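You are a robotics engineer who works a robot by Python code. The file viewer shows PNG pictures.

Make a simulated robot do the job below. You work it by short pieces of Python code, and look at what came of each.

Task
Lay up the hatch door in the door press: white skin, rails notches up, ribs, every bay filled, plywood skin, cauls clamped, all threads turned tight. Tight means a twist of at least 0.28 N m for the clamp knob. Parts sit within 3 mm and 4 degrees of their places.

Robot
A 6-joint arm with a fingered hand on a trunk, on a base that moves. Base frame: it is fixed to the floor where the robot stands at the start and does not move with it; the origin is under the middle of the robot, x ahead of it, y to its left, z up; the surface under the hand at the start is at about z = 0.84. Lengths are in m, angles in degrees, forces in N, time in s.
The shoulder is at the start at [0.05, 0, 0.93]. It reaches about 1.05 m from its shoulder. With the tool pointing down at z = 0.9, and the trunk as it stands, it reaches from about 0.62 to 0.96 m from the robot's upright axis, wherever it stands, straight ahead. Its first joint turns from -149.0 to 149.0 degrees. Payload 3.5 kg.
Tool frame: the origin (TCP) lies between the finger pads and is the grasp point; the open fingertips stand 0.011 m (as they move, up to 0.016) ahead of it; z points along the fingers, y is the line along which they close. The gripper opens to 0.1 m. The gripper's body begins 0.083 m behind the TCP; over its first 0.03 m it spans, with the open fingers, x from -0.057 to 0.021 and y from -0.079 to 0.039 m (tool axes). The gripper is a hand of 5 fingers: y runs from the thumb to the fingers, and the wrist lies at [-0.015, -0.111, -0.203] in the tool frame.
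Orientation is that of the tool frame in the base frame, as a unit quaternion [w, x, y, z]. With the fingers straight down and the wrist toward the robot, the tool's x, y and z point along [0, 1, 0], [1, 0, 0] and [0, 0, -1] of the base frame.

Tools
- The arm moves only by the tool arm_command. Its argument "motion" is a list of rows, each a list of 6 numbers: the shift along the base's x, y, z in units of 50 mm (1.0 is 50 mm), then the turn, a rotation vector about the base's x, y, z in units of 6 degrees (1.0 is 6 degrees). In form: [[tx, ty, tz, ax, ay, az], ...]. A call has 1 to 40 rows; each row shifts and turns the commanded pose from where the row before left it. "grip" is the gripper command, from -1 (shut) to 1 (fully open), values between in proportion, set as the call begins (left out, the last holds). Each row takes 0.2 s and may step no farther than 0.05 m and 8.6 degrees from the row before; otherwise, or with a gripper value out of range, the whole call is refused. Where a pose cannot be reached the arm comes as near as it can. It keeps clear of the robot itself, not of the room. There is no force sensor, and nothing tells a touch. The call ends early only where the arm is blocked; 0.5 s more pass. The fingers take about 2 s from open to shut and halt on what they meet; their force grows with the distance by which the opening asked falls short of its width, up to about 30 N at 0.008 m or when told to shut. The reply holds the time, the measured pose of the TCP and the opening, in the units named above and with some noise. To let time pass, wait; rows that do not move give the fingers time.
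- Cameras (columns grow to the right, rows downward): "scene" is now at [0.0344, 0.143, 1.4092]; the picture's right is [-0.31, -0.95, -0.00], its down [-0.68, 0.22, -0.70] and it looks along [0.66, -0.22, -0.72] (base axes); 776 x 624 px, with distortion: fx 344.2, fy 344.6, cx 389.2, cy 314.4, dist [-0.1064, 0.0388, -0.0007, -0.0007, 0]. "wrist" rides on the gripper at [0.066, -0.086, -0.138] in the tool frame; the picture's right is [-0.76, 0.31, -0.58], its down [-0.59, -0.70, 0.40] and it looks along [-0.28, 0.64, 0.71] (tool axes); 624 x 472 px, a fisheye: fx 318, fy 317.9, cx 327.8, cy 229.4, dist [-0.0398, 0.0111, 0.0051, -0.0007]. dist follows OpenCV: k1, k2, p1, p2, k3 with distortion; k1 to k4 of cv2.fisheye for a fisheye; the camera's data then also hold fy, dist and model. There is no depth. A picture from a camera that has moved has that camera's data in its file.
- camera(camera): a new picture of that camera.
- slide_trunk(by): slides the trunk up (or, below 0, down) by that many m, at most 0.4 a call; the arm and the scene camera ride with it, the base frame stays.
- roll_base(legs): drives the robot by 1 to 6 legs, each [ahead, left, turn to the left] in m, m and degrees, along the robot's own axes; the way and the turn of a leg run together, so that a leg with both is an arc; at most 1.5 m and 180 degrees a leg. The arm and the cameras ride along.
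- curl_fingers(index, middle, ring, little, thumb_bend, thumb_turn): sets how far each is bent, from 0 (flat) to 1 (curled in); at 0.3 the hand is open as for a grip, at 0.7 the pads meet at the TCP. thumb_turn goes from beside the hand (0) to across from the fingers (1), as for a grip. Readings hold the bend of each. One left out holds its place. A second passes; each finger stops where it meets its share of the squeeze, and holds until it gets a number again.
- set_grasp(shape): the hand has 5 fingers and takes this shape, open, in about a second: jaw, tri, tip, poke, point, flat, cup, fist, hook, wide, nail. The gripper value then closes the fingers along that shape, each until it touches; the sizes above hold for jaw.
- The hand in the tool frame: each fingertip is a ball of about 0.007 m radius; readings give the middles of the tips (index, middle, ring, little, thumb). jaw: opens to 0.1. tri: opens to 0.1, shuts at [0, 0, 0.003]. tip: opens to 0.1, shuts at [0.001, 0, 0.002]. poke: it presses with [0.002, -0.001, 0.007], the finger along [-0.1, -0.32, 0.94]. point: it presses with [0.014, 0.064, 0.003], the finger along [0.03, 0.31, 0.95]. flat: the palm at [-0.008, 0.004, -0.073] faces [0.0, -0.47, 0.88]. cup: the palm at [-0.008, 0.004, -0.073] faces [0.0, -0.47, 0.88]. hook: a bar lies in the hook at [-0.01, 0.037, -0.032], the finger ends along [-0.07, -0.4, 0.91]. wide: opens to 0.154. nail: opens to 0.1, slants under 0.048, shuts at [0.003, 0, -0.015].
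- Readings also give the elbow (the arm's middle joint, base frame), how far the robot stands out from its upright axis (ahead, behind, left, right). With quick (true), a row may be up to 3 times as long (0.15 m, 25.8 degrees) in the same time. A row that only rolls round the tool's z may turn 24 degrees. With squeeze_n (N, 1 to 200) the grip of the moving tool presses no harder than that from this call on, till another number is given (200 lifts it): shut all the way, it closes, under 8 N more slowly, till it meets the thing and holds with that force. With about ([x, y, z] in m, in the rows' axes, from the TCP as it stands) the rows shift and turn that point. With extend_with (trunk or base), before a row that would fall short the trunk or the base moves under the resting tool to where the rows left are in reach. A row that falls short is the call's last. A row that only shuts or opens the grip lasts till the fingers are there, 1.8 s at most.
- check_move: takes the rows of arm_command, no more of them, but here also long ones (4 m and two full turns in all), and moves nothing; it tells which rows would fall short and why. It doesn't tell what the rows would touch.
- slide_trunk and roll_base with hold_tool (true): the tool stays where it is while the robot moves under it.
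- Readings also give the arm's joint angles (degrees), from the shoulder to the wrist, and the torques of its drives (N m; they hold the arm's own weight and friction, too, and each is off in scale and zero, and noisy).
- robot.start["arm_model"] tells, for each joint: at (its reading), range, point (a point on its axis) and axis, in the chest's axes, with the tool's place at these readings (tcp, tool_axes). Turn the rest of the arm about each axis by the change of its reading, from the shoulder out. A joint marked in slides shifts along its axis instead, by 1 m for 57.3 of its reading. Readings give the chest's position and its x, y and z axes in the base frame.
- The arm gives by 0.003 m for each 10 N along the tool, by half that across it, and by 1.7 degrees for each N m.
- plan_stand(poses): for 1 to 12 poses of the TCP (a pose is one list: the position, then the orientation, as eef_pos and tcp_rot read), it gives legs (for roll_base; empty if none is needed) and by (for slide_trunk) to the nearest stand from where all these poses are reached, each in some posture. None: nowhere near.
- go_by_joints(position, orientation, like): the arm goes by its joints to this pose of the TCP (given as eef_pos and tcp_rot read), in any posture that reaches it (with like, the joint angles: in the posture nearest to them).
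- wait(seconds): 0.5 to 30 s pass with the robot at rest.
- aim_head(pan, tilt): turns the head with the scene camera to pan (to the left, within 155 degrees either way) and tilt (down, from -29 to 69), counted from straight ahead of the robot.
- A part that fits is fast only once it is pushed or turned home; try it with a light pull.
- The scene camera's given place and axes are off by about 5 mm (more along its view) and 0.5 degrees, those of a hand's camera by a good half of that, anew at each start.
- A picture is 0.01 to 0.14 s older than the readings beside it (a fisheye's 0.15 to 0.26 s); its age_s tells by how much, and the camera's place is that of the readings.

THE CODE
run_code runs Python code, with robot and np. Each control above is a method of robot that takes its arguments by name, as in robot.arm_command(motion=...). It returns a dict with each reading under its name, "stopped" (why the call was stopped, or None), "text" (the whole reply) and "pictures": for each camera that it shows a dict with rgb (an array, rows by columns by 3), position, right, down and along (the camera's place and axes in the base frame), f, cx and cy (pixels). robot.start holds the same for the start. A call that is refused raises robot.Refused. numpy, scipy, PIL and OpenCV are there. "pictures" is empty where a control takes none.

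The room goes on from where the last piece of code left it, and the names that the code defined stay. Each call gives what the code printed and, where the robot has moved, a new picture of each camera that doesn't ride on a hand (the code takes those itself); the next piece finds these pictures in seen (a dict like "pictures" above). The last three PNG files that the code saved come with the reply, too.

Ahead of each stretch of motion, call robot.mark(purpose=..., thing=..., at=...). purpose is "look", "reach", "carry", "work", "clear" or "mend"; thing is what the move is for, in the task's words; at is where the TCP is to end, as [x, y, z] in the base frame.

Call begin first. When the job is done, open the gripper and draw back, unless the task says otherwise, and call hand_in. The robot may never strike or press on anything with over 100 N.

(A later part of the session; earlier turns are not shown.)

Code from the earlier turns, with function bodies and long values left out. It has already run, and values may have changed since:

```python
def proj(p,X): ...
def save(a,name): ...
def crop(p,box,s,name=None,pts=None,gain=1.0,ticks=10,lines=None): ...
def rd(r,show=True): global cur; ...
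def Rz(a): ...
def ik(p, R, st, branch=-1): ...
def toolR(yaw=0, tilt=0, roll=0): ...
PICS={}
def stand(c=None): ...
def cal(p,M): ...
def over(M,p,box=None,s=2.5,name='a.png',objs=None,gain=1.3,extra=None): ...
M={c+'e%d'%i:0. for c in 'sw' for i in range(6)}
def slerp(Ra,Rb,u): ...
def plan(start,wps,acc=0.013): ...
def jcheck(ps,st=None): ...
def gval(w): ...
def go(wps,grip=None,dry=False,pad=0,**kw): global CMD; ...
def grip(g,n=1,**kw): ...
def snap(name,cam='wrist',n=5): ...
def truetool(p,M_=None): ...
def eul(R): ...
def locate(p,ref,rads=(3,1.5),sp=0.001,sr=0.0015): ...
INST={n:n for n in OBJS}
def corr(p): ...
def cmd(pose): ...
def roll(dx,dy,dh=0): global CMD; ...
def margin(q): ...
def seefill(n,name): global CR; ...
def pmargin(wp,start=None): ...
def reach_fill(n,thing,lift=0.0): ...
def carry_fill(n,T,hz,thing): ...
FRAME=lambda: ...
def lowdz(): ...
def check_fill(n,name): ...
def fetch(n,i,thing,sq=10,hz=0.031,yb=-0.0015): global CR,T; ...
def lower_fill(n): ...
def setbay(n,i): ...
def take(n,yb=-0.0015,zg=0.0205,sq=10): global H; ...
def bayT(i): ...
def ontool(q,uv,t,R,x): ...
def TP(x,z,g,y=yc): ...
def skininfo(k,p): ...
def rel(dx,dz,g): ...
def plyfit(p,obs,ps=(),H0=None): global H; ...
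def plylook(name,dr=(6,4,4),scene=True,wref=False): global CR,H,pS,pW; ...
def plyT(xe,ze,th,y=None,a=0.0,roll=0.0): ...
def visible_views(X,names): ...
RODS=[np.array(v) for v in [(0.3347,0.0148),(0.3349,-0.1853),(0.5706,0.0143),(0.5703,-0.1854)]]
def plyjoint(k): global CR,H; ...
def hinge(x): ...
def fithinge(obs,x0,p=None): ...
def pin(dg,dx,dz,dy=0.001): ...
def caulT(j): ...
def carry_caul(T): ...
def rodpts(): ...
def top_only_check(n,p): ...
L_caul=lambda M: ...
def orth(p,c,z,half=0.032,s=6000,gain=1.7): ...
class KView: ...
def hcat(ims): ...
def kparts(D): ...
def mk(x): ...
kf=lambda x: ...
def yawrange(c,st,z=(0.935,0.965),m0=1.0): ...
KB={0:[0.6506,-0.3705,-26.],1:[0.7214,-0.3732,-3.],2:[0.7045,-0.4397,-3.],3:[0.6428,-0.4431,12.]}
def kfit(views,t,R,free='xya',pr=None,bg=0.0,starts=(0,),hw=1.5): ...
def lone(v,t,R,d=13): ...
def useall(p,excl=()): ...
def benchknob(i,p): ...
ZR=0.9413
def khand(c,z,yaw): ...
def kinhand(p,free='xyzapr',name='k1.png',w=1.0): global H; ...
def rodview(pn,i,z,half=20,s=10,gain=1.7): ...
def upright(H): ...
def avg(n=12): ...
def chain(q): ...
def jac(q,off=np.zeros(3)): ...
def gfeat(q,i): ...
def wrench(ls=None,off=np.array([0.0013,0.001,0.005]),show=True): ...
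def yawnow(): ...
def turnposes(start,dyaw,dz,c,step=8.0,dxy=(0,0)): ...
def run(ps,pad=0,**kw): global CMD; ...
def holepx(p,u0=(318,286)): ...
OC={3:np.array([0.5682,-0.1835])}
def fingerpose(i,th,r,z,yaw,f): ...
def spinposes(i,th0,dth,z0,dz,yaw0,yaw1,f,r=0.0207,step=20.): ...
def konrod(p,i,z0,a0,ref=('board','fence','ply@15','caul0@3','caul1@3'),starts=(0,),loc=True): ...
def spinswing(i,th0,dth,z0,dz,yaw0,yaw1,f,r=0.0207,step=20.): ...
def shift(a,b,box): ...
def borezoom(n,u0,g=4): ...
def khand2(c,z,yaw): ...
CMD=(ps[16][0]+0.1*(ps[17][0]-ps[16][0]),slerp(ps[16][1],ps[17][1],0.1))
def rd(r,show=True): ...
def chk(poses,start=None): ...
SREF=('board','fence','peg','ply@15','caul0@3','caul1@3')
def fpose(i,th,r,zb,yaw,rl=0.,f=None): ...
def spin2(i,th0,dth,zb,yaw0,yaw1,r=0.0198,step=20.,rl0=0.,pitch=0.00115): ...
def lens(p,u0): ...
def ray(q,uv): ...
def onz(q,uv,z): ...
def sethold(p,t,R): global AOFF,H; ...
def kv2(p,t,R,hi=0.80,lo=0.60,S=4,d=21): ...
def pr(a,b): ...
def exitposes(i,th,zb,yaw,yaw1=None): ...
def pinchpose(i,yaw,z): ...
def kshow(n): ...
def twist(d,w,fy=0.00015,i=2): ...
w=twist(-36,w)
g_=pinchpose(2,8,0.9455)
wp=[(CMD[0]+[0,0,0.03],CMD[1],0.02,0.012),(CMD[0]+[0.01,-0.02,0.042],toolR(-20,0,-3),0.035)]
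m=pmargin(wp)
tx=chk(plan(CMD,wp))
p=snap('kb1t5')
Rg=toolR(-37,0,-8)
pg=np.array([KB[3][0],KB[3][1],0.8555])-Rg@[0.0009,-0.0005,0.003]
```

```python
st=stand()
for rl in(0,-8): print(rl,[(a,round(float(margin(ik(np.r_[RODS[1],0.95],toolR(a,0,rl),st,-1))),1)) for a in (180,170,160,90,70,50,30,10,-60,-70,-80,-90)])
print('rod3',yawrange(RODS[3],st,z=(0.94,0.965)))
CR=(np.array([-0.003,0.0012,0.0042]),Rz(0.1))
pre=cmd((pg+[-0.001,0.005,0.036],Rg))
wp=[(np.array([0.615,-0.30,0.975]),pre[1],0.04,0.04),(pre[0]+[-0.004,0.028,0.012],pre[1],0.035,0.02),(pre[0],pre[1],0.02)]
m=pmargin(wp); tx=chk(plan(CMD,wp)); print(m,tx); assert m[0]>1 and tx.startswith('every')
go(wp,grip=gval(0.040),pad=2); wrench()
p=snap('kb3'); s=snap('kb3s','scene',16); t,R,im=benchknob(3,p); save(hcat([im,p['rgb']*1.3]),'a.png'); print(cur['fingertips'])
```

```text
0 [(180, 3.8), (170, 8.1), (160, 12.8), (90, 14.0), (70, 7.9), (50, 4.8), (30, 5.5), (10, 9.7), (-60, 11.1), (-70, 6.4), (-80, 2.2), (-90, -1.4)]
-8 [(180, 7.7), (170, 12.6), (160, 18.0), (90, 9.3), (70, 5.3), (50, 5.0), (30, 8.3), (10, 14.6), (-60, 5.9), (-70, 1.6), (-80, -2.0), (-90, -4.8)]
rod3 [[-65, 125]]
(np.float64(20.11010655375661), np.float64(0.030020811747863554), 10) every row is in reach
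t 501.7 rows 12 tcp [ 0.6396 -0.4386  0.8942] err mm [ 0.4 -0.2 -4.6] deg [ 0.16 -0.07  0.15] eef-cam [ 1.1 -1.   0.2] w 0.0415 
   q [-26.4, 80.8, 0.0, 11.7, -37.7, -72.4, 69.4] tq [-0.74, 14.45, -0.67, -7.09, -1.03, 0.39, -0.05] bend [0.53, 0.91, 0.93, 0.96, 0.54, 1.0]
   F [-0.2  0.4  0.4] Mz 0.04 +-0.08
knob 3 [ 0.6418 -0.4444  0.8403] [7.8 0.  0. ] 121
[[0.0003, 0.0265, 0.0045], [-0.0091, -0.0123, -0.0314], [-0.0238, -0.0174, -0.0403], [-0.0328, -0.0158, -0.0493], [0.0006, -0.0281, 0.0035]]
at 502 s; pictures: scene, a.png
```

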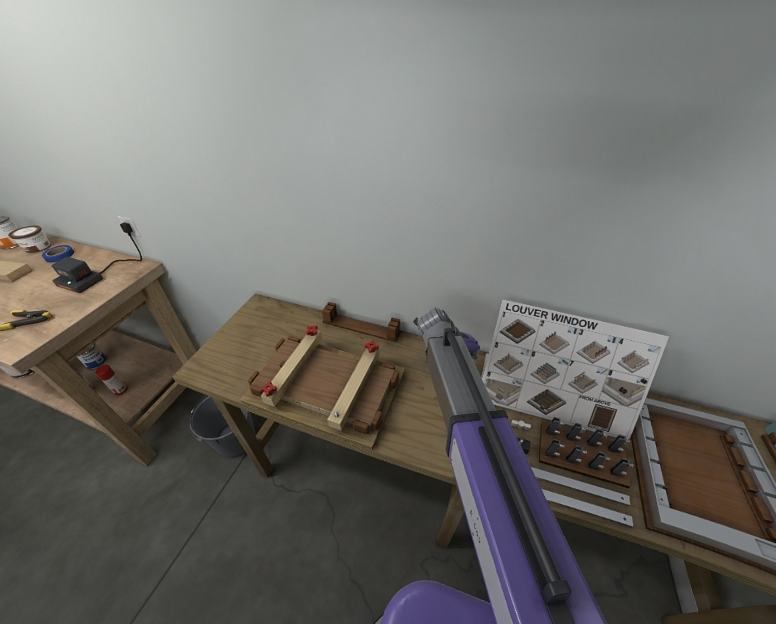

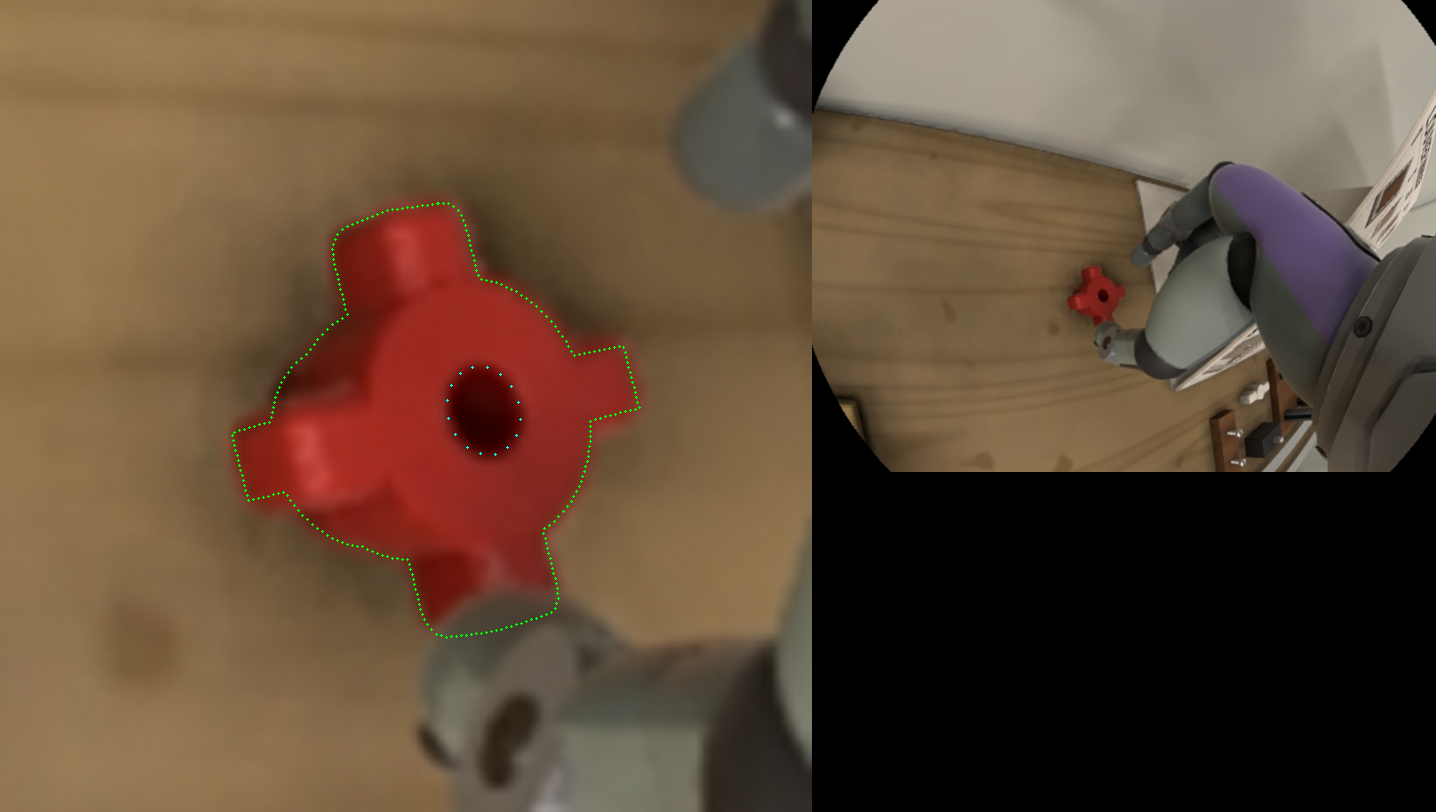

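```python
CR=corr(p); CR=(CR[0]*[1,1,0]+[0,0,0.0043],CR[1]); Rg=toolR(eul(R)[0]-45,0,-8); pg=np.array([t[0],t[1],0.8555])-Rg@[0.0012,-0.0005,0.003]
g_=cmd((pg,Rg)); wp=[(g_[0]+[0,0.001,0.016],g_[1],0.012,0.006),(g_[0],g_[1],0.008)]
go(wp); w=wrench(); grip(-1,squeeze_n=15); wrench()
p=snap('kb3g'); tt,Rt=truetool(p); H=(Rt.T@(t-tt),Rt.T@R); t,R=kinhand(p,name='k0.png'); sethold(p,t,R); H=(H[0]+[0.001,0,0],H[1])
assert 0.028<cur['fingertips'][0][1]-cur['fingertips'][4][1]<0.038
c=RODS[1]; P0=CMD[0].copy(); CR=(np.array([-0.0015,0.0015,0.0048]),Rz(0.1)); Y1=170
wp=[(P0+[-0.002,0.012,0.04],CMD[1],0.025,0.025),cmd(khand2((0.595,-0.345),0.952,-18))+(0.045,0.05),cmd(khand2((0.47,-0.25),0.964,70))+(0.045,0.05),cmd(khand2((0.345,-0.191),0.958,Y1-8))+(0.045,0.012),cmd(khand2(c,ZR+0.008,Y1))+(0.02,)]
m=pmargin(wp); tx=chk(plan(CMD,wp)); print(m,tx); assert m[0]>1 and tx.startswith('every')
robot.mark(purpose="carry",thing="clamp knob",at=[float(c[0]),float(c[1]),0.946])
go(wp,pad=3); wrench()
p=snap('kb3r'); s=snap('kb3rs','scene',24); locate(p,useall(p),rads=(5,3,1.5),sp=0.002,sr=0.003); c_=corr(p); print((c_[0]*1000).round(1),eul(c_[1]))
t,R=kinhand(p); over(M,p,None,1.6,'a.png',[INST['caul0'],INST['caul1'],INST['ply'],'board'],extra=rodpts())
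locate(s,[o for o in useall(s) if o in SREF],rads=(4,2.5,1.5),sp=0.003,sr=0.004); s0=PICS['kb3s']; locate(s0,[o for o in useall(s0) if o in SREF],rads=(4,2.5,1.5),sp=0.003,sr=0.004)
save(hcat([rodview('kb3r',1,0.921,24,12,1.5),rodview('kb3rs',1,0.935,16,18,1.2),rodview('kb3s',1,0.935,16,18,1.2)]),'b.png')
```

```text
t 502.9 rows 4 tcp [ 0.6433 -0.4449  0.8586] err mm [ 1.9  0.3 -4.3] deg [ 0.25 -0.03  0.14] eef-cam [-0.5 -2.1  0.1] w 0.0415 
   q [-25.9, 77.9, 0.0, 12.2, -38.3, -70.2, 71.1] tq [-0.23, 14.64, -0.73, -9.33, -1.02, 0.36, -0.11] bend [0.53, 0.91, 0.93, 0.96, 0.54, 1.0]
   F [-0.3  0.8  0.2] Mz -0.03 +-0.08
t 504.6 rows 1 tcp [ 0.6433 -0.4451  0.8588] err mm [ 1.9  0.1 -4.1] deg [ 0.26 -0.05  0.14] eef-cam [-0.5 -2.1  0.1] w 0.02 
   q [-25.9, 77.9, 0.0, 12.2, -38.3, -70.2, 71.1] tq [-0.83, 15.39, -0.94, -9.78, -0.96, 0.29, -0.06] bend [0.59, 0.96, 0.97, 1.0, 0.64, 1.0]
   tips [[0.001, 0.0189, 0.0042], [-0.0097, -0.0143, -0.0389], [-0.024, -0.0183, -0.0466], [-0.0314, -0.0178, -0.0558], [-0.0007, -0.0155, 0.0036]]
   F [ 0.4  0.1 -1. ] Mz 0.05 +-0.08
knob foot [ 0.6464 -0.4453  0.8398] axis [-0.021 -0.006  1.   ] bearing 8.4 cost 145 H [0.0043 0.0026 0.0186] [45.2 -7.   5.7]
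H [0.004  0.0025 0.0187] 45.7
(np.float64(10.959453633954482), np.float64(0.020605701884899012), 29) every row is in reach
t 511.2 rows 32 tcp [ 0.3383 -0.1845  0.9686] err mm [ 2.1 -2.7 -4.6] deg [-0.14  0.14  0.27] eef-cam [-0.1  0.6  1.8] w 0.0213 
   q [-42.4, 87.1, 0.0, 10.6, 33.9, -104.2, -127.4] tq [-0.81, 14.19, -0.89, -2.1, 0.67, -0.33, 0.01] bend [0.6, 1.0, 1.0, 1.0, 0.64, 1.0]
   F [-0.1 -0.  -0.2] Mz 0.10 +-0.08
kb3r off mm [-0.7  1.  -0.6 -0.9  3.1 -2.5]
[-1.2  1.7  5.1] [-0.13 -0.32  0.2 ]
knob foot [ 0.3342 -0.1864  0.9496] axis [ 0.014 -0.055  0.998] bearing -147.4 cost 170 H [0.0059 0.0026 0.0179] [42.3 -4.   2.7]
kb3rs off mm [ 0.9  2.  -1.2 -0.4  0.6 -2.8]
kb3s off mm [-0.1  2.3 -0.4 -1.6 -0.9 -2.4]
at 511 s; pictures: scene, k1.png, a.png, b.png
```

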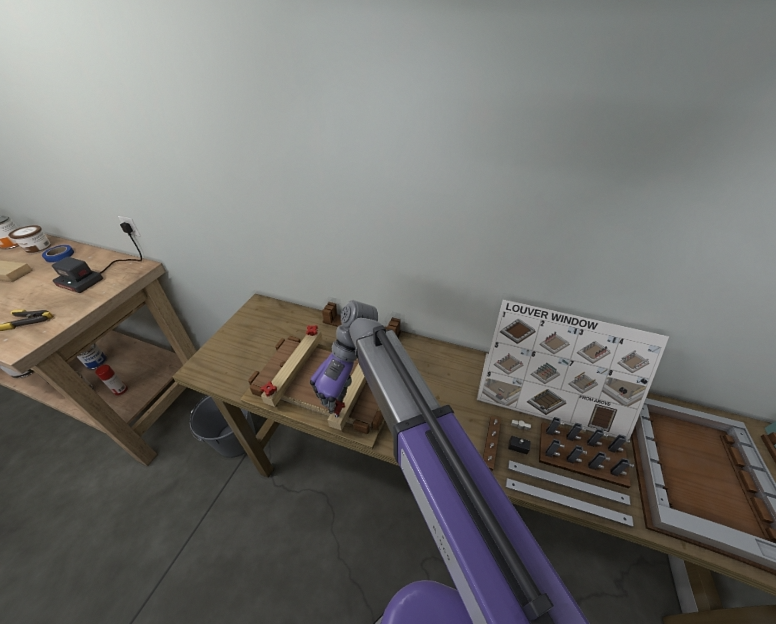

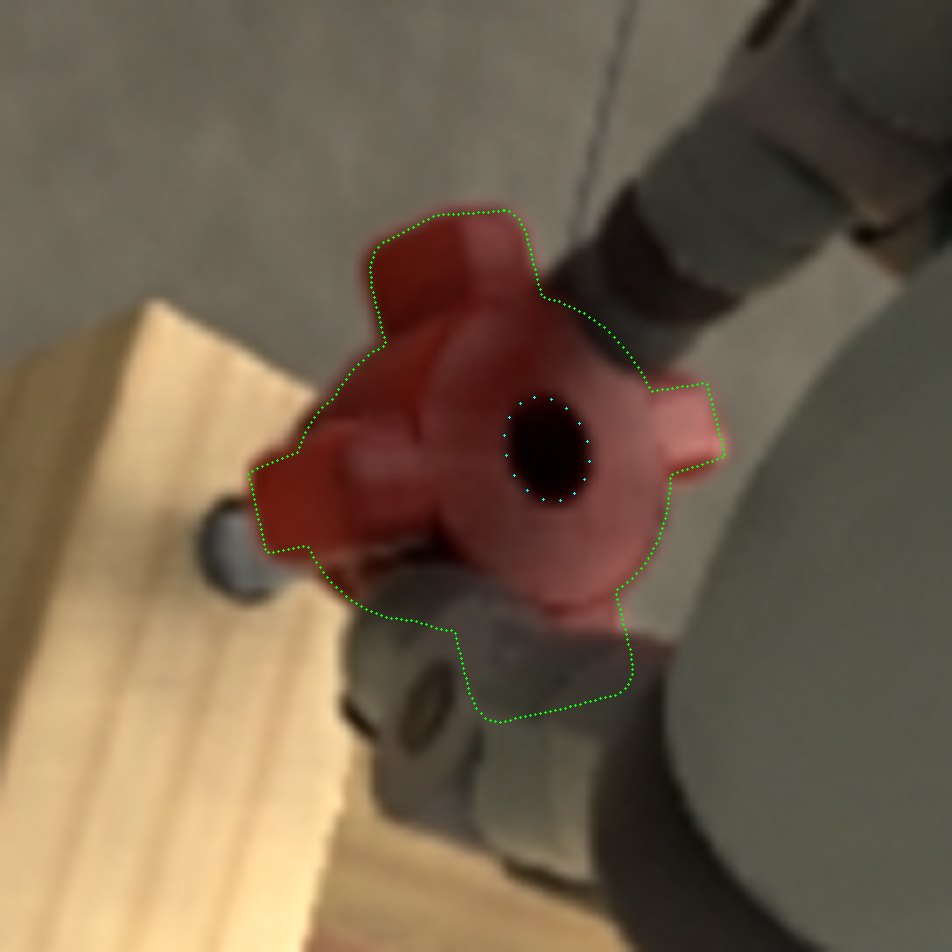

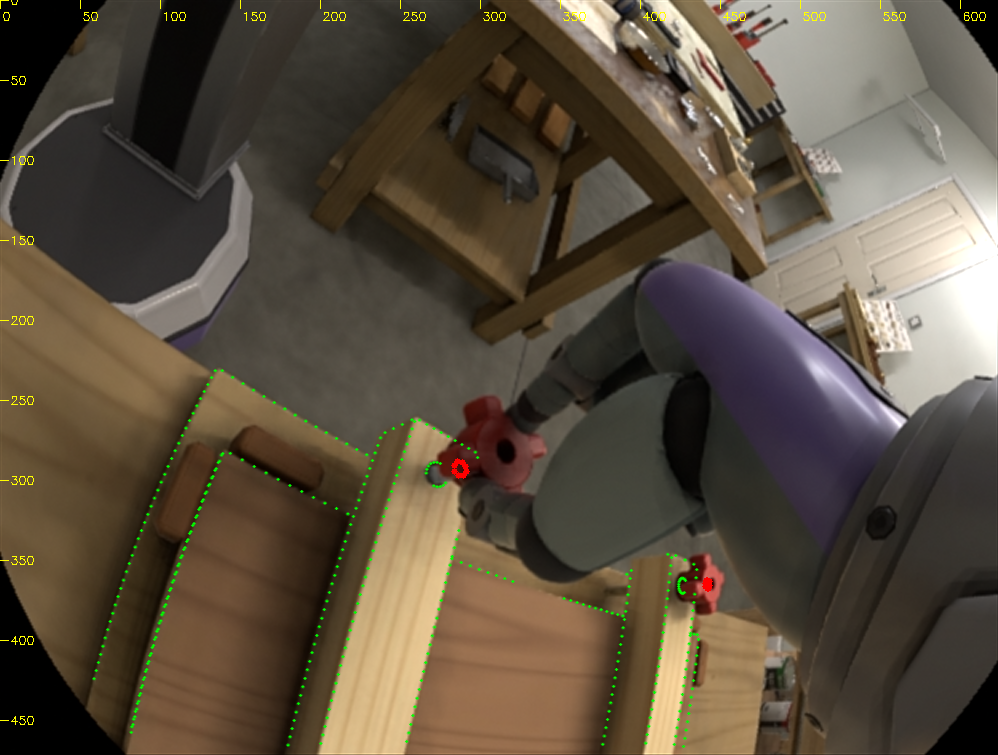

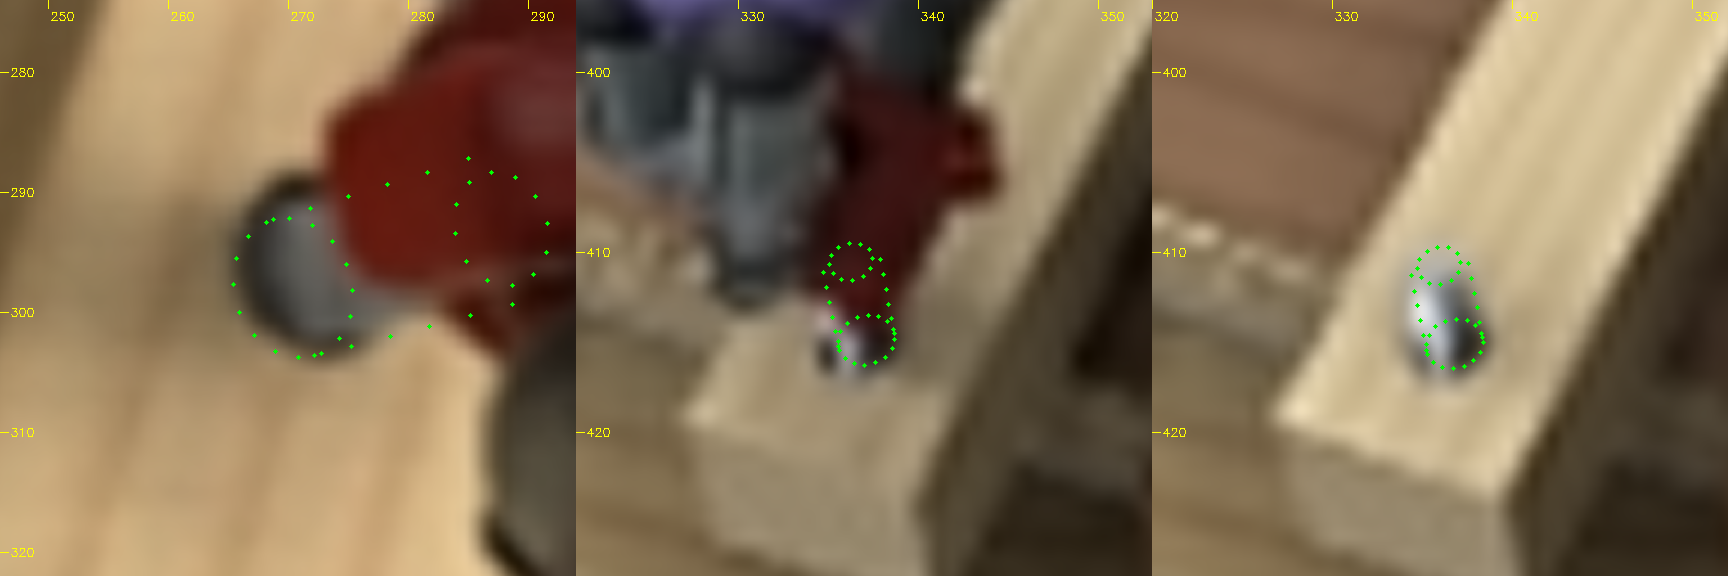

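```python
tt,Rt=truetool(p); tp=np.array(p['st']['fingertips']); mid=(tp[0]+tp[4])/2; print(tp[0],tp[4])
qw=cal(p,M); rodw=onz(qw,proj(qw,np.array([np.r_[RODS[1],0.921]]))[0]+[1.7,-1.6],0.921)[:2]; print('rod in wrist view',rodw.round(4))
qs=cal(s,M); rods_=onz(qs,proj(qs,np.array([np.r_[RODS[1],0.93]]))[0]+[-0.3,0.0],0.93)[:2]
vw=kv2(p,t,R); out=[]
for fr,R0_ in(('xyzapr',R),('xyza',Rz(eul(R)[0]))):
    t2,R2,c2=kfit([vw],t,R0_,fr,pr=pr,hw=1.0); print(fr,t2.round(4),R2[:,2].round(3),eul(R2)[0],round(c2),'H',(Rt.T@(t2-tt)).round(4)); out.append(vw.show(t2,R2,z=5))
    vs=kv2(s,t2,R2,S=8,d=7); t3,R3,c3=kfit([vs],t2,R2,'xy',hw=0.5); d=t3-qs['position']; d1=d[:2]/np.linalg.norm(d[:2]); l1=np.cross(np.r_[d1,0],np.r_[t3[:2]-rods_,0])[2]; print('   scene',t3.round(4),'left of the rod by',round(l1*1000,1),'view',d1.round(2))
    d=t2-qw['position']; d2=d[:2]/np.linalg.norm(d[:2]); l2=np.cross(np.r_[d2,0],np.r_[t2[:2]-rodw,0])[2]; print('   wrist left of the rod by',round(l2*1000,1),'view',d2.round(2),'along',round((t2[:2]-rodw)@d2*1000,1))
    print('   offset',(np.linalg.solve([[-d1[1],d1[0]],[-d2[1],d2[0]]],[l1,l2])*1000).round(1))
out.append(vs.show(t3,R3,z=16,gain=2)); save(hcat(out),'a.png')
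```

```text
[0.0026 0.0186 0.004 ] [ 0.0031 -0.0146  0.0035]
rod in wrist view [ 0.3333 -0.1844]
xyzapr [ 0.3342 -0.1872  0.95  ] [ 0.023 -0.052  0.998] -146.98 104 H [0.0066 0.0025 0.0174]
   scene [ 0.3343 -0.1872  0.95  ] left of the rod by -1.9 view [0.82 0.58]
   wrist left of the rod by 1.0 view [-0.62  0.78] along -2.8
   offset [ 0.3 -2.1]
xyza [ 0.335  -0.1885  0.9507] [0. 0. 1.] -147.46 101 H [0.0076 0.0015 0.0166]
   scene [ 0.3343 -0.1882  0.9507] left of the rod by -2.7 view [0.82 0.57]
   wrist left of the rod by 1.2 view [-0.63  0.78] along -4.3
   offset [ 0.7 -2.8]
at 511 s; pictures: a.png
```

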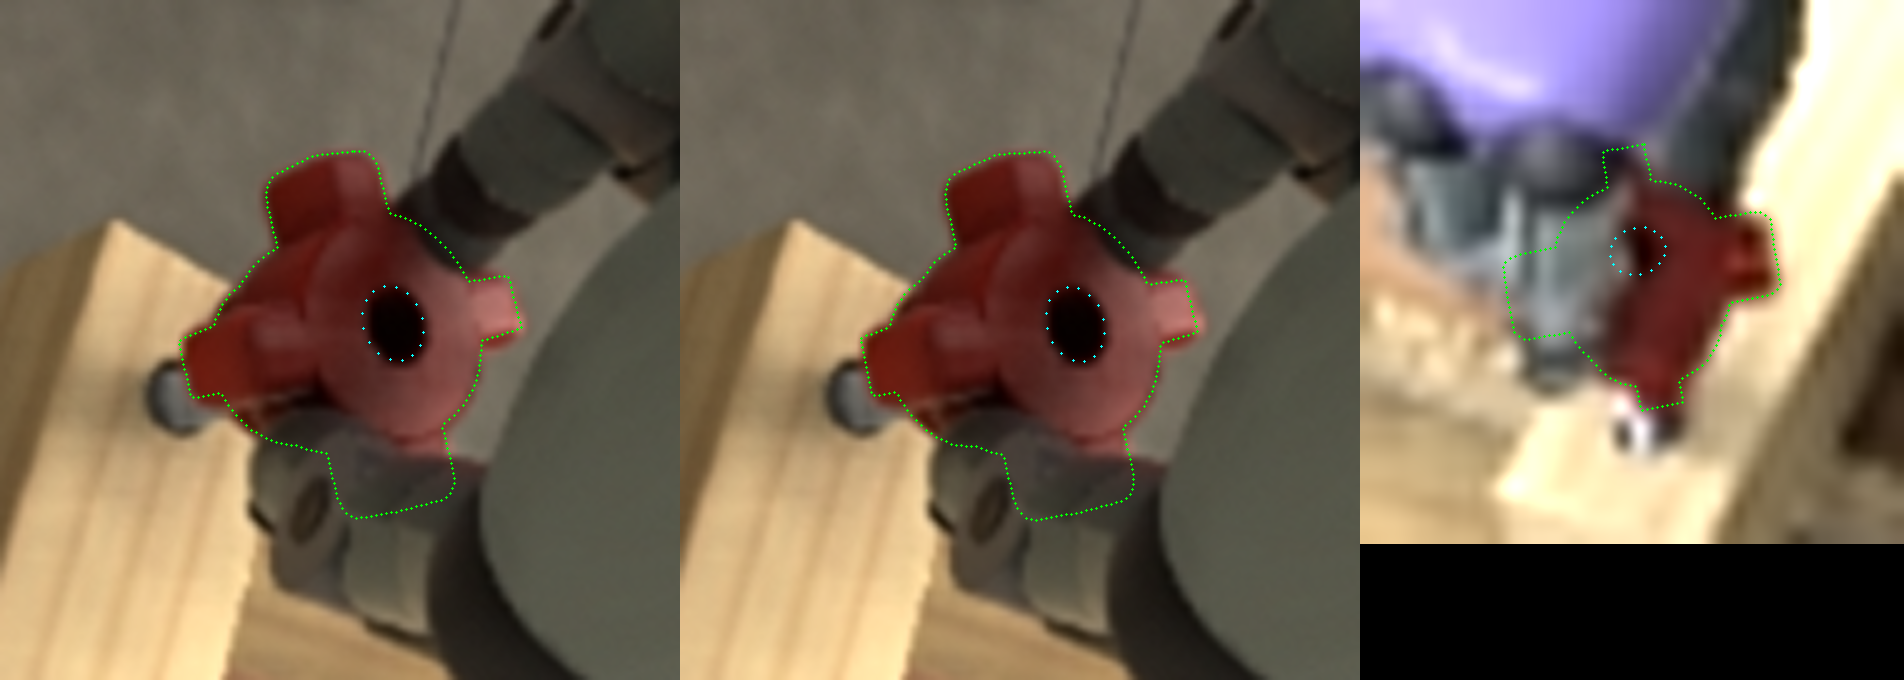

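```python
print(CMD[0]); P1=CMD[0]+[-0.0006,0.0022,0]
go([(np.r_[P1[:2],0.9675],CMD[1],0.004,0.001),(np.r_[P1[:2],0.9612],CMD[1],0.003)],pad=1); w=wrench(); print(cur['fingertips'][0],cur['fingertips'][4])
if abs(w[2])<2.2:
    go([(np.r_[P1[:2]+w[:2]*0.0002,0.9502],CMD[1],0.004)],pad=2); w=wrench()
p=snap('kb3r2'); locate(p,useall(p),rads=(5,3,1.5),sp=0.002,sr=0.003); c_=corr(p); print((c_[0]*1000).round(1),eul(c_[1])); t,R=kinhand(p)
```

```text
[ 0.3362 -0.1818  0.9733]
t 512.5 rows 5 tcp [ 0.3367 -0.1821  0.9567] err mm [ 1.  -2.5 -4.5] deg [-0.13  0.24  0.22] eef-cam [ 0.9 -0.1  0.4] w 0.0213 
   q [-42.5, 86.0, 0.0, 10.7, 33.8, -103.2, -127.8] tq [-0.89, 14.43, -0.61, -3.83, 0.58, -0.26, -0.1] bend [0.6, 1.0, 1.0, 1.0, 0.64, 1.0]
   F [-0.1  0.2 -0.2] Mz 0.02 +-0.08
[0.0026, 0.0186, 0.004] [0.0024, -0.0147, 0.0035]
t 513.6 rows 5 tcp [ 0.3383 -0.1825  0.9471] err mm [ 2.7 -2.9 -3.1] deg [-0.07  0.2   0.12] eef-cam [0.1 0.2 0.2] w 0.0208 
   q [-42.6, 85.2, 0.0, 10.8, 33.7, -102.5, -128.3] tq [-1.34, 12.77, -0.65, -5.49, 0.48, -0.51, -0.08] bend [0.61, 1.0, 1.0, 1.0, 0.64, 1.0]
   F [1.2 0.8 1.9] Mz -0.02 +-0.08
kb3r2 off mm [-1.2  1.4 -0.8 -2.2  2.8  0.5]
[-1.1  1.8  3.9] [-0.15 -0.36  0.2 ]
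knob foot [ 0.3333 -0.1836  0.9277] axis [ 0.02  -0.037  0.999] bearing -144.8 cost 186 H [0.0052 0.0029 0.0181] [44.7 -4.9  3.2]
at 514 s; pictures: scene, k1.png
```

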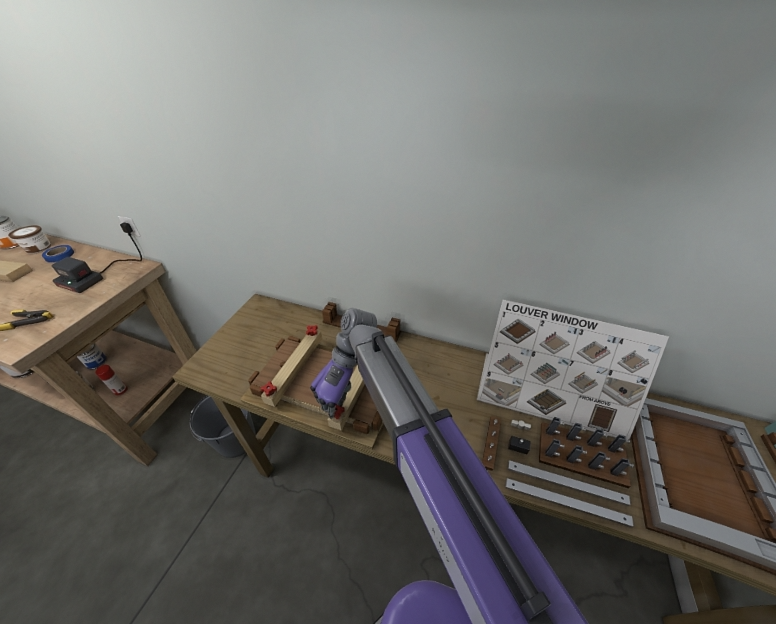

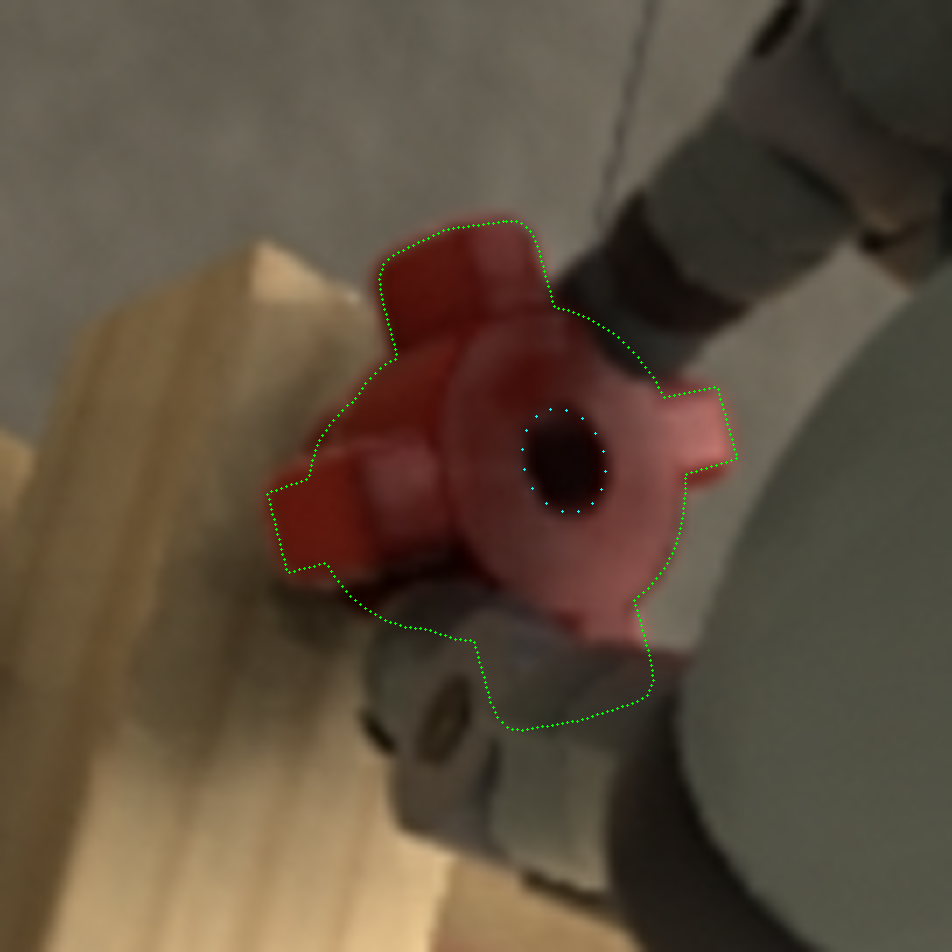

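```python
for k in range(4):
    go([(CMD[0]+[w[0]*0.0002,w[1]*0.0002,-0.0011],CMD[1],0.002)],pad=1); w=wrench()
    if w[2]>3.0: break
print(CMD[0]); KC3=np.array([0.0027,0.0027,0.0037]); y0=yawnow(); print(y0,CMD[0][2]+w[2]*0.00039)
if w[2]>3.0:
    ps=turnposes(CMD,-234,-0.0008,KC3,step=8.2,dxy=w[:2]*0.0003); m=min(margin(q) for q in jcheck(ps)[0]); tx=chk(ps); print(len(ps),m,tx); assert m>1 and tx.startswith('every')
    robot.mark(purpose="work",thing="clamp knob",at=[float(x) for x in ps[-1][0]])
    w=run(ps)
    d=np.r_[w[:2]*0.0003,w[2]*0.00039+0.002]
    w=run([(CMD[0]+d*u,CMD[1]) for u in(0.5,1)],pad=1); print(CMD[0])
```

```text
t 514.1 rows 2 tcp [ 0.3383 -0.1825  0.9469] err mm [ 2.5 -3.1 -2.2] deg [-0.05  0.2   0.12] eef-cam [0.2 0.1 0.2] w 0.0208 
   q [-42.5, 85.1, 0.0, 10.8, 33.7, -102.4, -128.3] tq [-1.28, 10.75, -1.61, -4.69, 0.22, -0.32, -0.11] bend [0.6, 1.0, 1.0, 1.0, 0.64, 1.0]
   F [1.1 0.5 5.1] Mz -0.03 +-0.08
[ 0.3359 -0.1795  0.9491]
170.1 0.951092871580962
30 4.06984606032411 every row is in reach
t 520.5 rows 30 tcp [ 0.331  -0.1814  0.9462] err mm [ 1.  -1.9 -2.1] deg [-0.06 -0.65  0.27] eef-cam [-0.8 -2.7 -0.6] w 0.0196 
   q [-60.1, 85.1, 0.0, 11.3, -28.5, -110.5, 116.9] tq [-2.31, 14.32, -0.72, 7.02, -0.12, 1.99, 0.03] bend [0.58, 1.0, 1.0, 1.0, 0.65, 1.0]
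   tips [-0.0002, 0.0191, 0.0038] [0.0018, -0.014, 0.0037] yaw -63.9
   F [-4.  -9.4  4.6] Mz 0.01 +-0.08
t 521.3 rows 3 tcp [ 0.3288 -0.1829  0.9471] err mm [-0.  -0.5 -4.9] deg [ 0.1  -0.25  0.29] eef-cam [ 0.3 -2.2 -0.1] w 0.0196 
   q [-60.0, 85.2, 0.0, 11.2, -28.3, -110.5, 116.7] tq [-1.01, 16.38, -1.0, -2.64, -1.18, -0.2, -0.04] bend [0.59, 1.0, 1.0, 1.0, 0.65, 1.0]
   tips [0.0015, 0.0197, 0.0044] [0.0043, -0.0134, 0.003] yaw -63.9
   F [-1.2 -1.3 -2.7] Mz -0.04 +-0.08
[ 0.3288 -0.1823  0.9521]
at 521 s; pictures: scene
```

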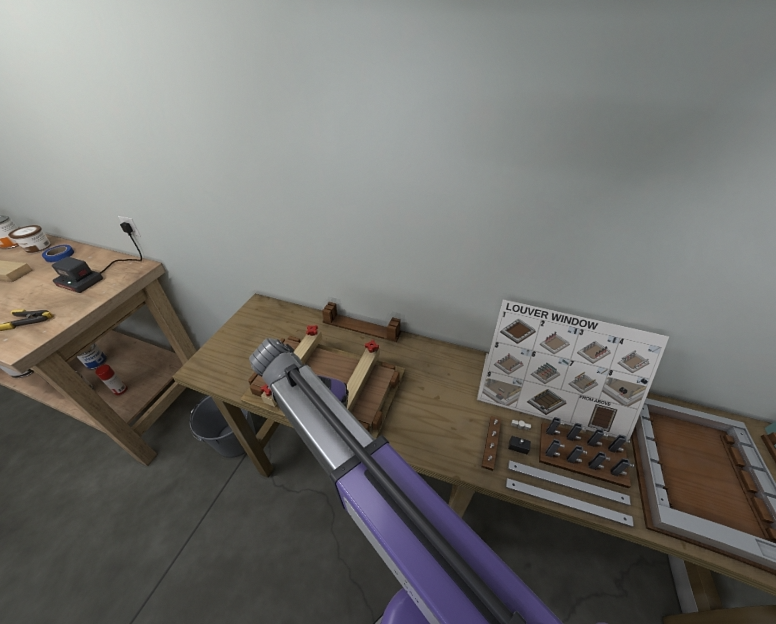

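```python
y0=yawnow(); R1=Rz(y0-170.1).T@CMD[1]; A=[];b=[]
for P_,R_,mid_ in((np.array([0.3362,-0.1793]),R1,np.array([0.0025,0.0019,0.0037])),(CMD[0][:2]+w[:2]*0.0003,CMD[1],np.array([0.0029,0.0031,0.0037]))):
    A.append(np.c_[np.eye(2),-R_[:2,:2]]); b+=list(P_+(R_@mid_)[:2])
x=np.linalg.solve(np.vstack(A),b); print('O',x[:2].round(4),'cal',x[2:].round(4))
OC[1]=x[:2]; CALT=np.array([0.001,0.0004,0.])
print('index now',(CMD[0]+CMD[1]@(np.array(cur['fingertips'][0])+CALT)).round(4))
p=snap('kb3s0'); tt,Rt=truetool(p); H=(H[0],H[1]); t,R=kinhand(p); N=(eul(R)[0]-45-y0+45)%90-45+y0; print('notch',N)
zf=CMD[0][2]+w[2]*0.00039-0.0003; free=(np.r_[CMD[0][:2],zf],CMD[1]); zb=zf-0.0028
YE=165; dth=240-1440-N
lead=[free,free,free,fpose(1,N,0.028,zb,y0,-8),fpose(1,N,0.0215,zb,y0,-7)]; print(fpose(1,y0,0.0345,zb,y0,-8)[0],free[0])
for st_ in(22,20,18,17):
    sp=spin2(1,N,dth,zb,y0,YE,step=st_,rl0=-7)
    if min(margin(q) for q in jcheck(sp)[0])>1: break
ex=exitposes(1,240,zb+0.00115*dth/360,YE); allp=lead+sp+ex; print(len(allp),min(margin(q) for q in jcheck(allp)[0]),dth)
print(chk(allp[1::2]))
```

```text
O [ 0.3339 -0.1832] cal [ 0.0023 -0.0003]
index now [ 0.3393 -0.1996  0.9474]
knob foot [ 0.3333 -0.1843  0.9285] axis [ 0.027 -0.009  1.   ] bearing -23.7 cost 154 H [0.0059 0.0033 0.018 ] [39.8 -3.4  5.7]
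notch -68.74
[ 0.3335 -0.1837  0.9526] [ 0.3288 -0.1823  0.9507]
margin 1.6 swing 0.24-0.84 rows 53
64 1.5679268069232837 -1131.26
every row is in reach
at 521 s; pictures: scene, k1.png
```

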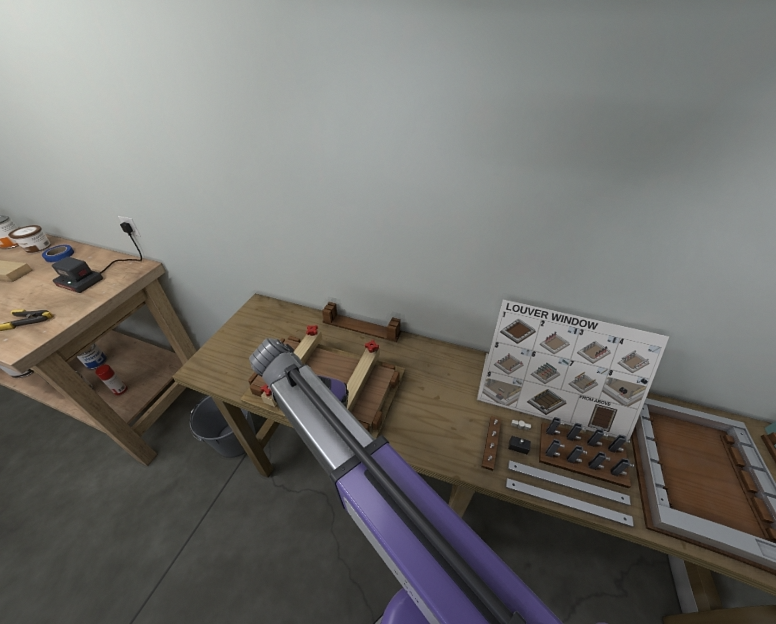

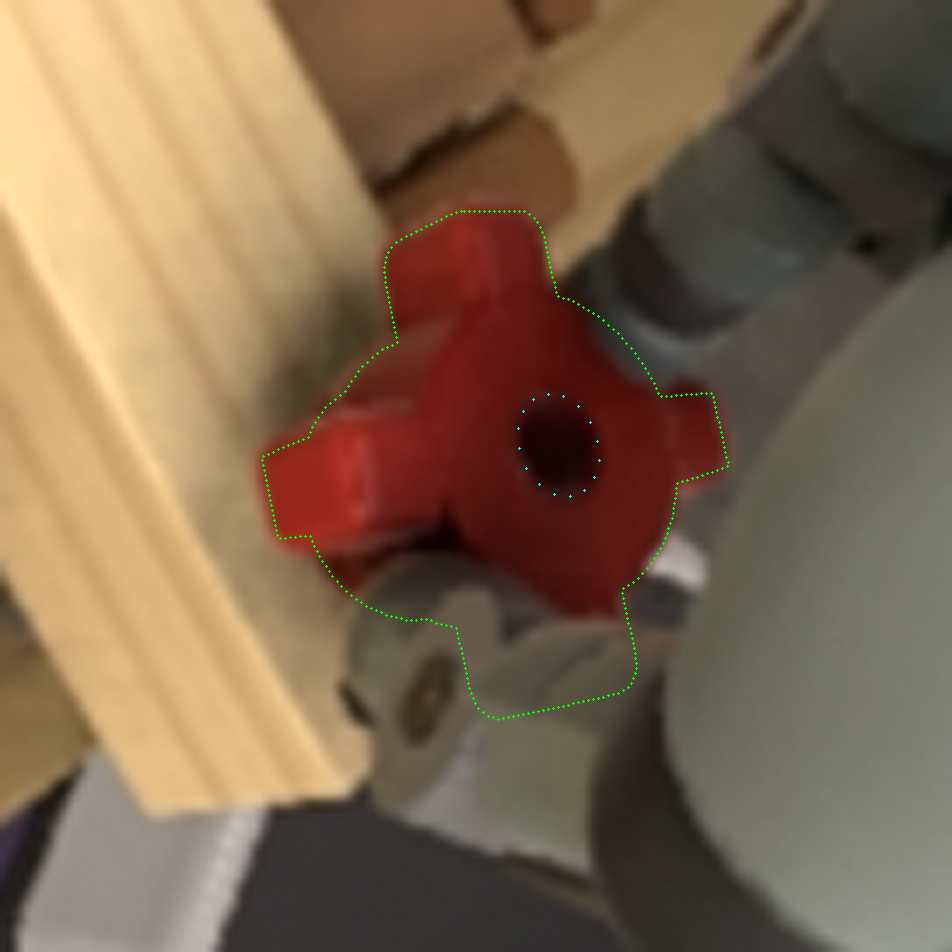

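```python
CALT=np.array([0.0016,0.0003,0.]); zb=0.9472; YE=170; dth=153-1440-N
lead=[free,free,free,fpose(1,N,0.028,zb,y0,-8),fpose(1,N,0.0215,zb,y0,-7)]
for st_ in(22,21,20,18,17):
    sp=spin2(1,N,dth,zb,y0,YE,step=st_,rl0=-7)
    if min(margin(q) for q in jcheck(sp)[0])>1: break
ze=zb+0.00115*dth/360; ex=[fpose(1,158,0.025,ze,YE),fpose(1,165,0.031,ze-0.0005,YE),pinchpose(1,YE,0.946)]
allp=lead+sp+ex; m=min(margin(q) for q in jcheck(allp)[0]); tx=chk(allp[1::2]); print(len(allp),m,tx); assert m>1 and tx.startswith('every')
robot.mark(purpose="work",thing="clamp knob",at=[float(x) for x in allp[-1][0]])
k=len(allp)-38
run(allp[:k],grip=gval(0.052)); run(allp[k:],pad=2)
im=kshow('kb3s1'); p=PICS['kb3s1']; u=holepx(p,(317,285)); print(u,cur['fingertips'][0],cur['fingertips'][4])
save(hcat([im,crop(p,(int(u[0])-14,int(u[1])-13,int(u[0])+14,int(u[1])+13),20,gain=3,ticks=5)]),'a.png')
```

```text
margin 1.7 swing 0.16-0.84 rows 57
65 1.7026681350776471 every row is in reach
t 527.2 rows 27 tcp [ 0.281  -0.1949  0.9476] err mm [-0.2 -1.4 -2.7] deg [0.28 0.22 0.08] eef-cam [ 1.5 -1.4  0.9] w 0.0398 
   q [-63.4, 83.6, 0.0, 1.0, -33.4, -64.7, 57.9] tq [-0.91, 10.92, -0.69, -2.63, -0.58, 1.35, -0.07] bend [0.5, 0.91, 0.94, 0.96, 0.49, 1.0]
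   tips [-0.0004, 0.029, 0.0037] [0.0, -0.0343, 0.0029] yaw 13.12
   F [-1.2 -2.4  1.8] Mz -0.11 +-0.08
t 535.5 rows 40 tcp [ 0.3362 -0.1817  0.9418] err mm [ 1.6 -1.2 -4.2] deg [-0.44  0.13 -0.02] eef-cam [ 0.6 -1.2 -0.8] w 0.0518 
   q [-44.0, 84.8, 0.0, 12.0, 30.3, -106.6, -123.1] tq [-0.4, 13.9, -0.59, -4.09, 0.55, -0.55, -0.15] bend [0.49, 0.91, 0.94, 0.96, 0.48, 1.0]
   tips [0.0001, 0.0327, 0.0032] [0.0, -0.0343, 0.0029] yaw 170.0
   F [-0.2  0.4  0.3] Mz -0.05 +-0.08
   notch at 169.1, behind the hand by -0.9
[317.76 283.98] [0.0001, 0.0327, 0.0032] [0.0, -0.0343, 0.0029]
at 536 s; pictures: scene, a.png
```

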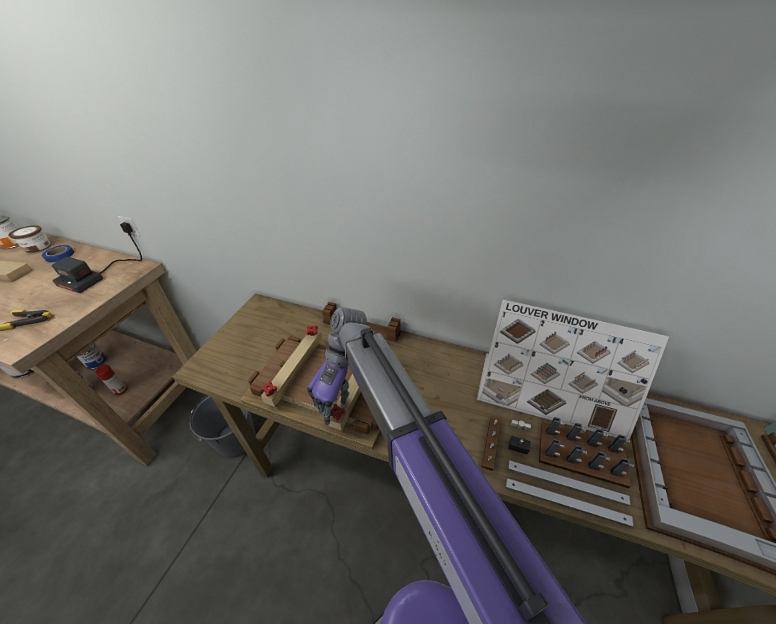

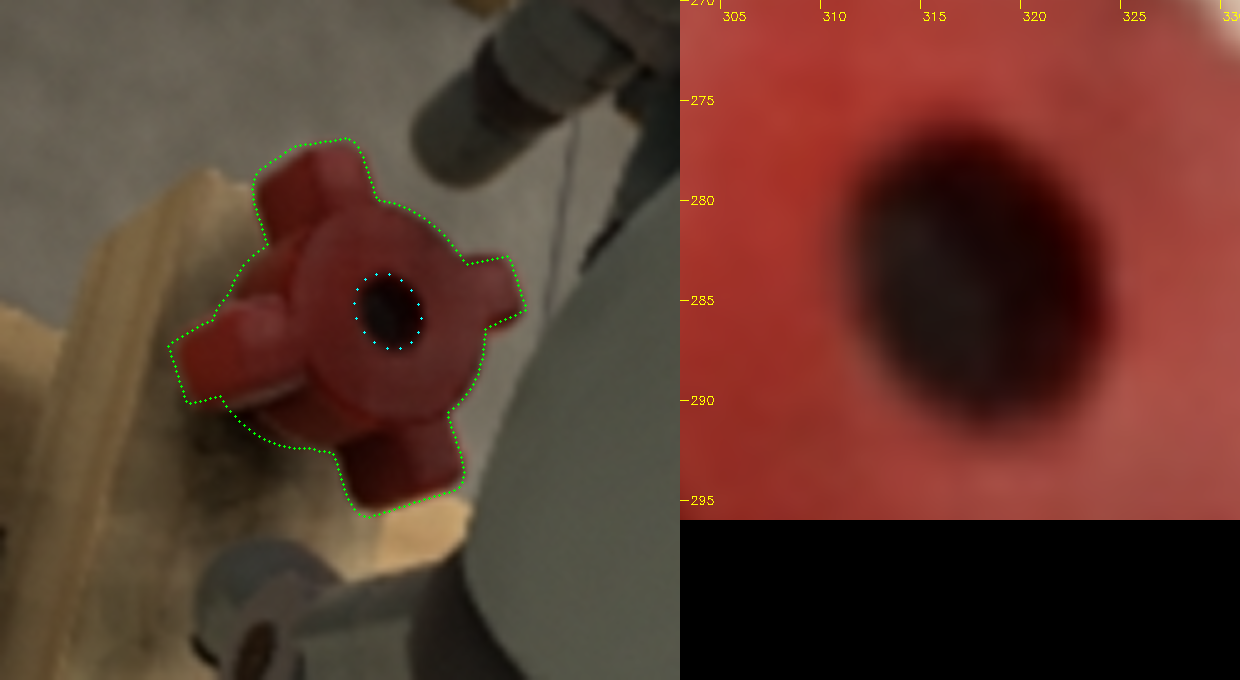

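```python
grip(-1,squeeze_n=200); w=wrench(); w=twist(-70,w); save(kshow('kb3t1'),'a.png')
```

```text
t 538.5 rows 1 tcp [ 0.3396 -0.1828  0.9414] err mm [ 5.  -2.3 -4.6] deg [-0.28  0.02 -0.05] eef-cam [-0.5 -0.7 -1.2] w 0.0214 
   q [-43.9, 84.8, 0.0, 12.1, 30.1, -106.5, -123.1] tq [-3.9, 13.38, -0.66, -10.96, 1.66, -1.59, -0.03] bend [0.6, 0.97, 0.98, 1.0, 0.66, 1.0]
   tips [[0.0017, 0.0199, 0.0035], [-0.0089, -0.0162, -0.042], [-0.0226, -0.0184, -0.0495], [-0.0321, -0.0173, -0.0581], [-0.0007, -0.0133, 0.0027]]
   F [ 7.4  0.8 -0.9] Mz -0.04 +-0.08
t 541.2 rows 13 tcp [ 0.3388 -0.1893  0.94  ] err mm [ 3.7 -3.9 -5.4] deg [-0.34  0.24  0.29] eef-cam [ 0.6  0.3 -1.2] w 0.0209 
   q [-41.3, 83.6, 0.0, 4.7, 34.0, -67.0, -68.2] tq [-4.95, 11.52, -0.77, -4.88, 2.26, 0.37, 0.17] bend [0.6, 1.0, 1.0, 1.0, 0.66, 1.0]
   tips [-0.0003, 0.0202, 0.003] [0.0009, -0.0116, 0.003] yaw 100.0
   F [ 4.8 -5.8  0.7] Mz 0.09 +-0.08
   notch at 98.9, behind the hand by -1.4
at 541 s; pictures: scene, a.png
```

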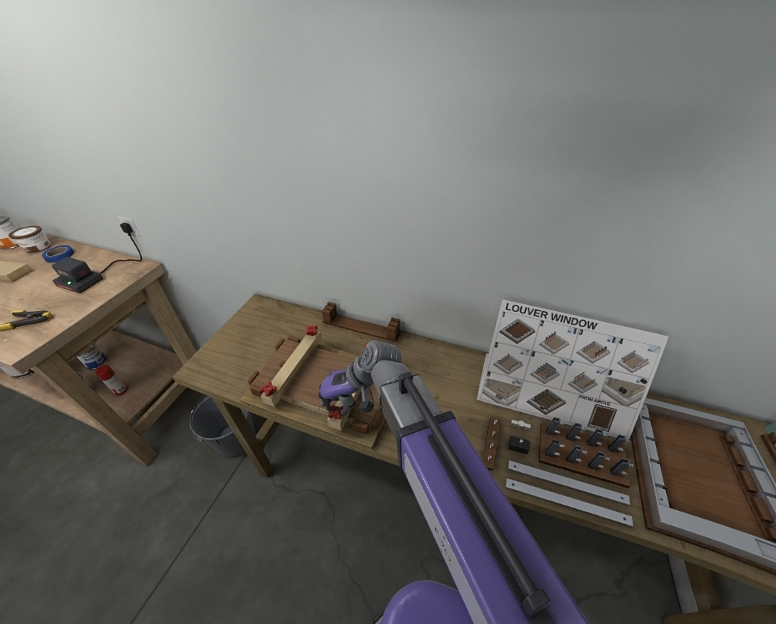

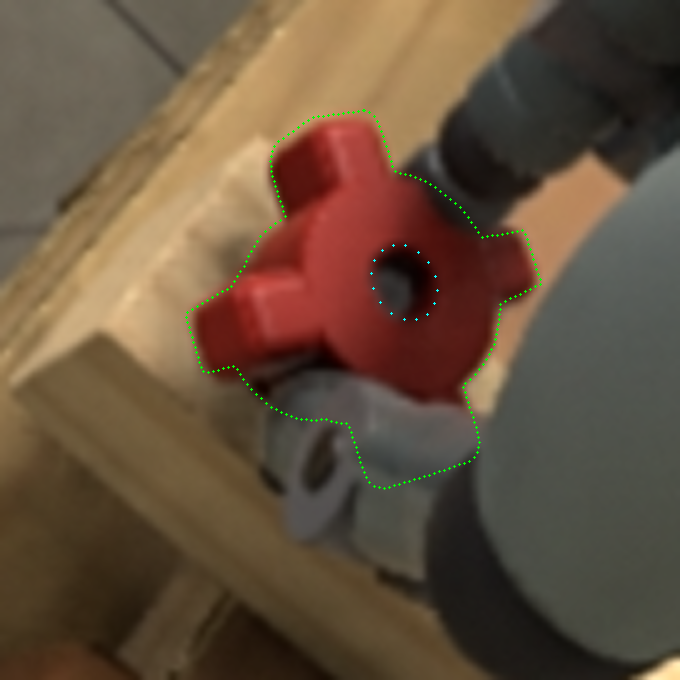

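```python
w=twist(-60,w); save(kshow('kb3t2'),'a.png')
```

```text
t 543.8 rows 12 tcp [ 0.3316 -0.188   0.9399] err mm [ 0.8 -0.7 -5.5] deg [0.32 0.04 0.89] eef-cam [ 0.2 -2.   0.1] w 0.0201 
   q [-51.9, 82.6, 0.0, 1.0, -8.6, -46.2, 15.0] tq [0.46, 12.92, -0.51, -4.04, -0.41, 1.96, 0.18] bend [0.6, 1.0, 1.0, 1.0, 0.67, 1.0]
   tips [0.0021, 0.0196, 0.0027] [-0.0073, -0.0109, 0.0019] yaw 40.0
   F [-2.6 -0.8 -2.1] Mz 0.32 +-0.09
   notch at 58.3, behind the hand by 17.4
at 544 s; pictures: scene, a.png
```

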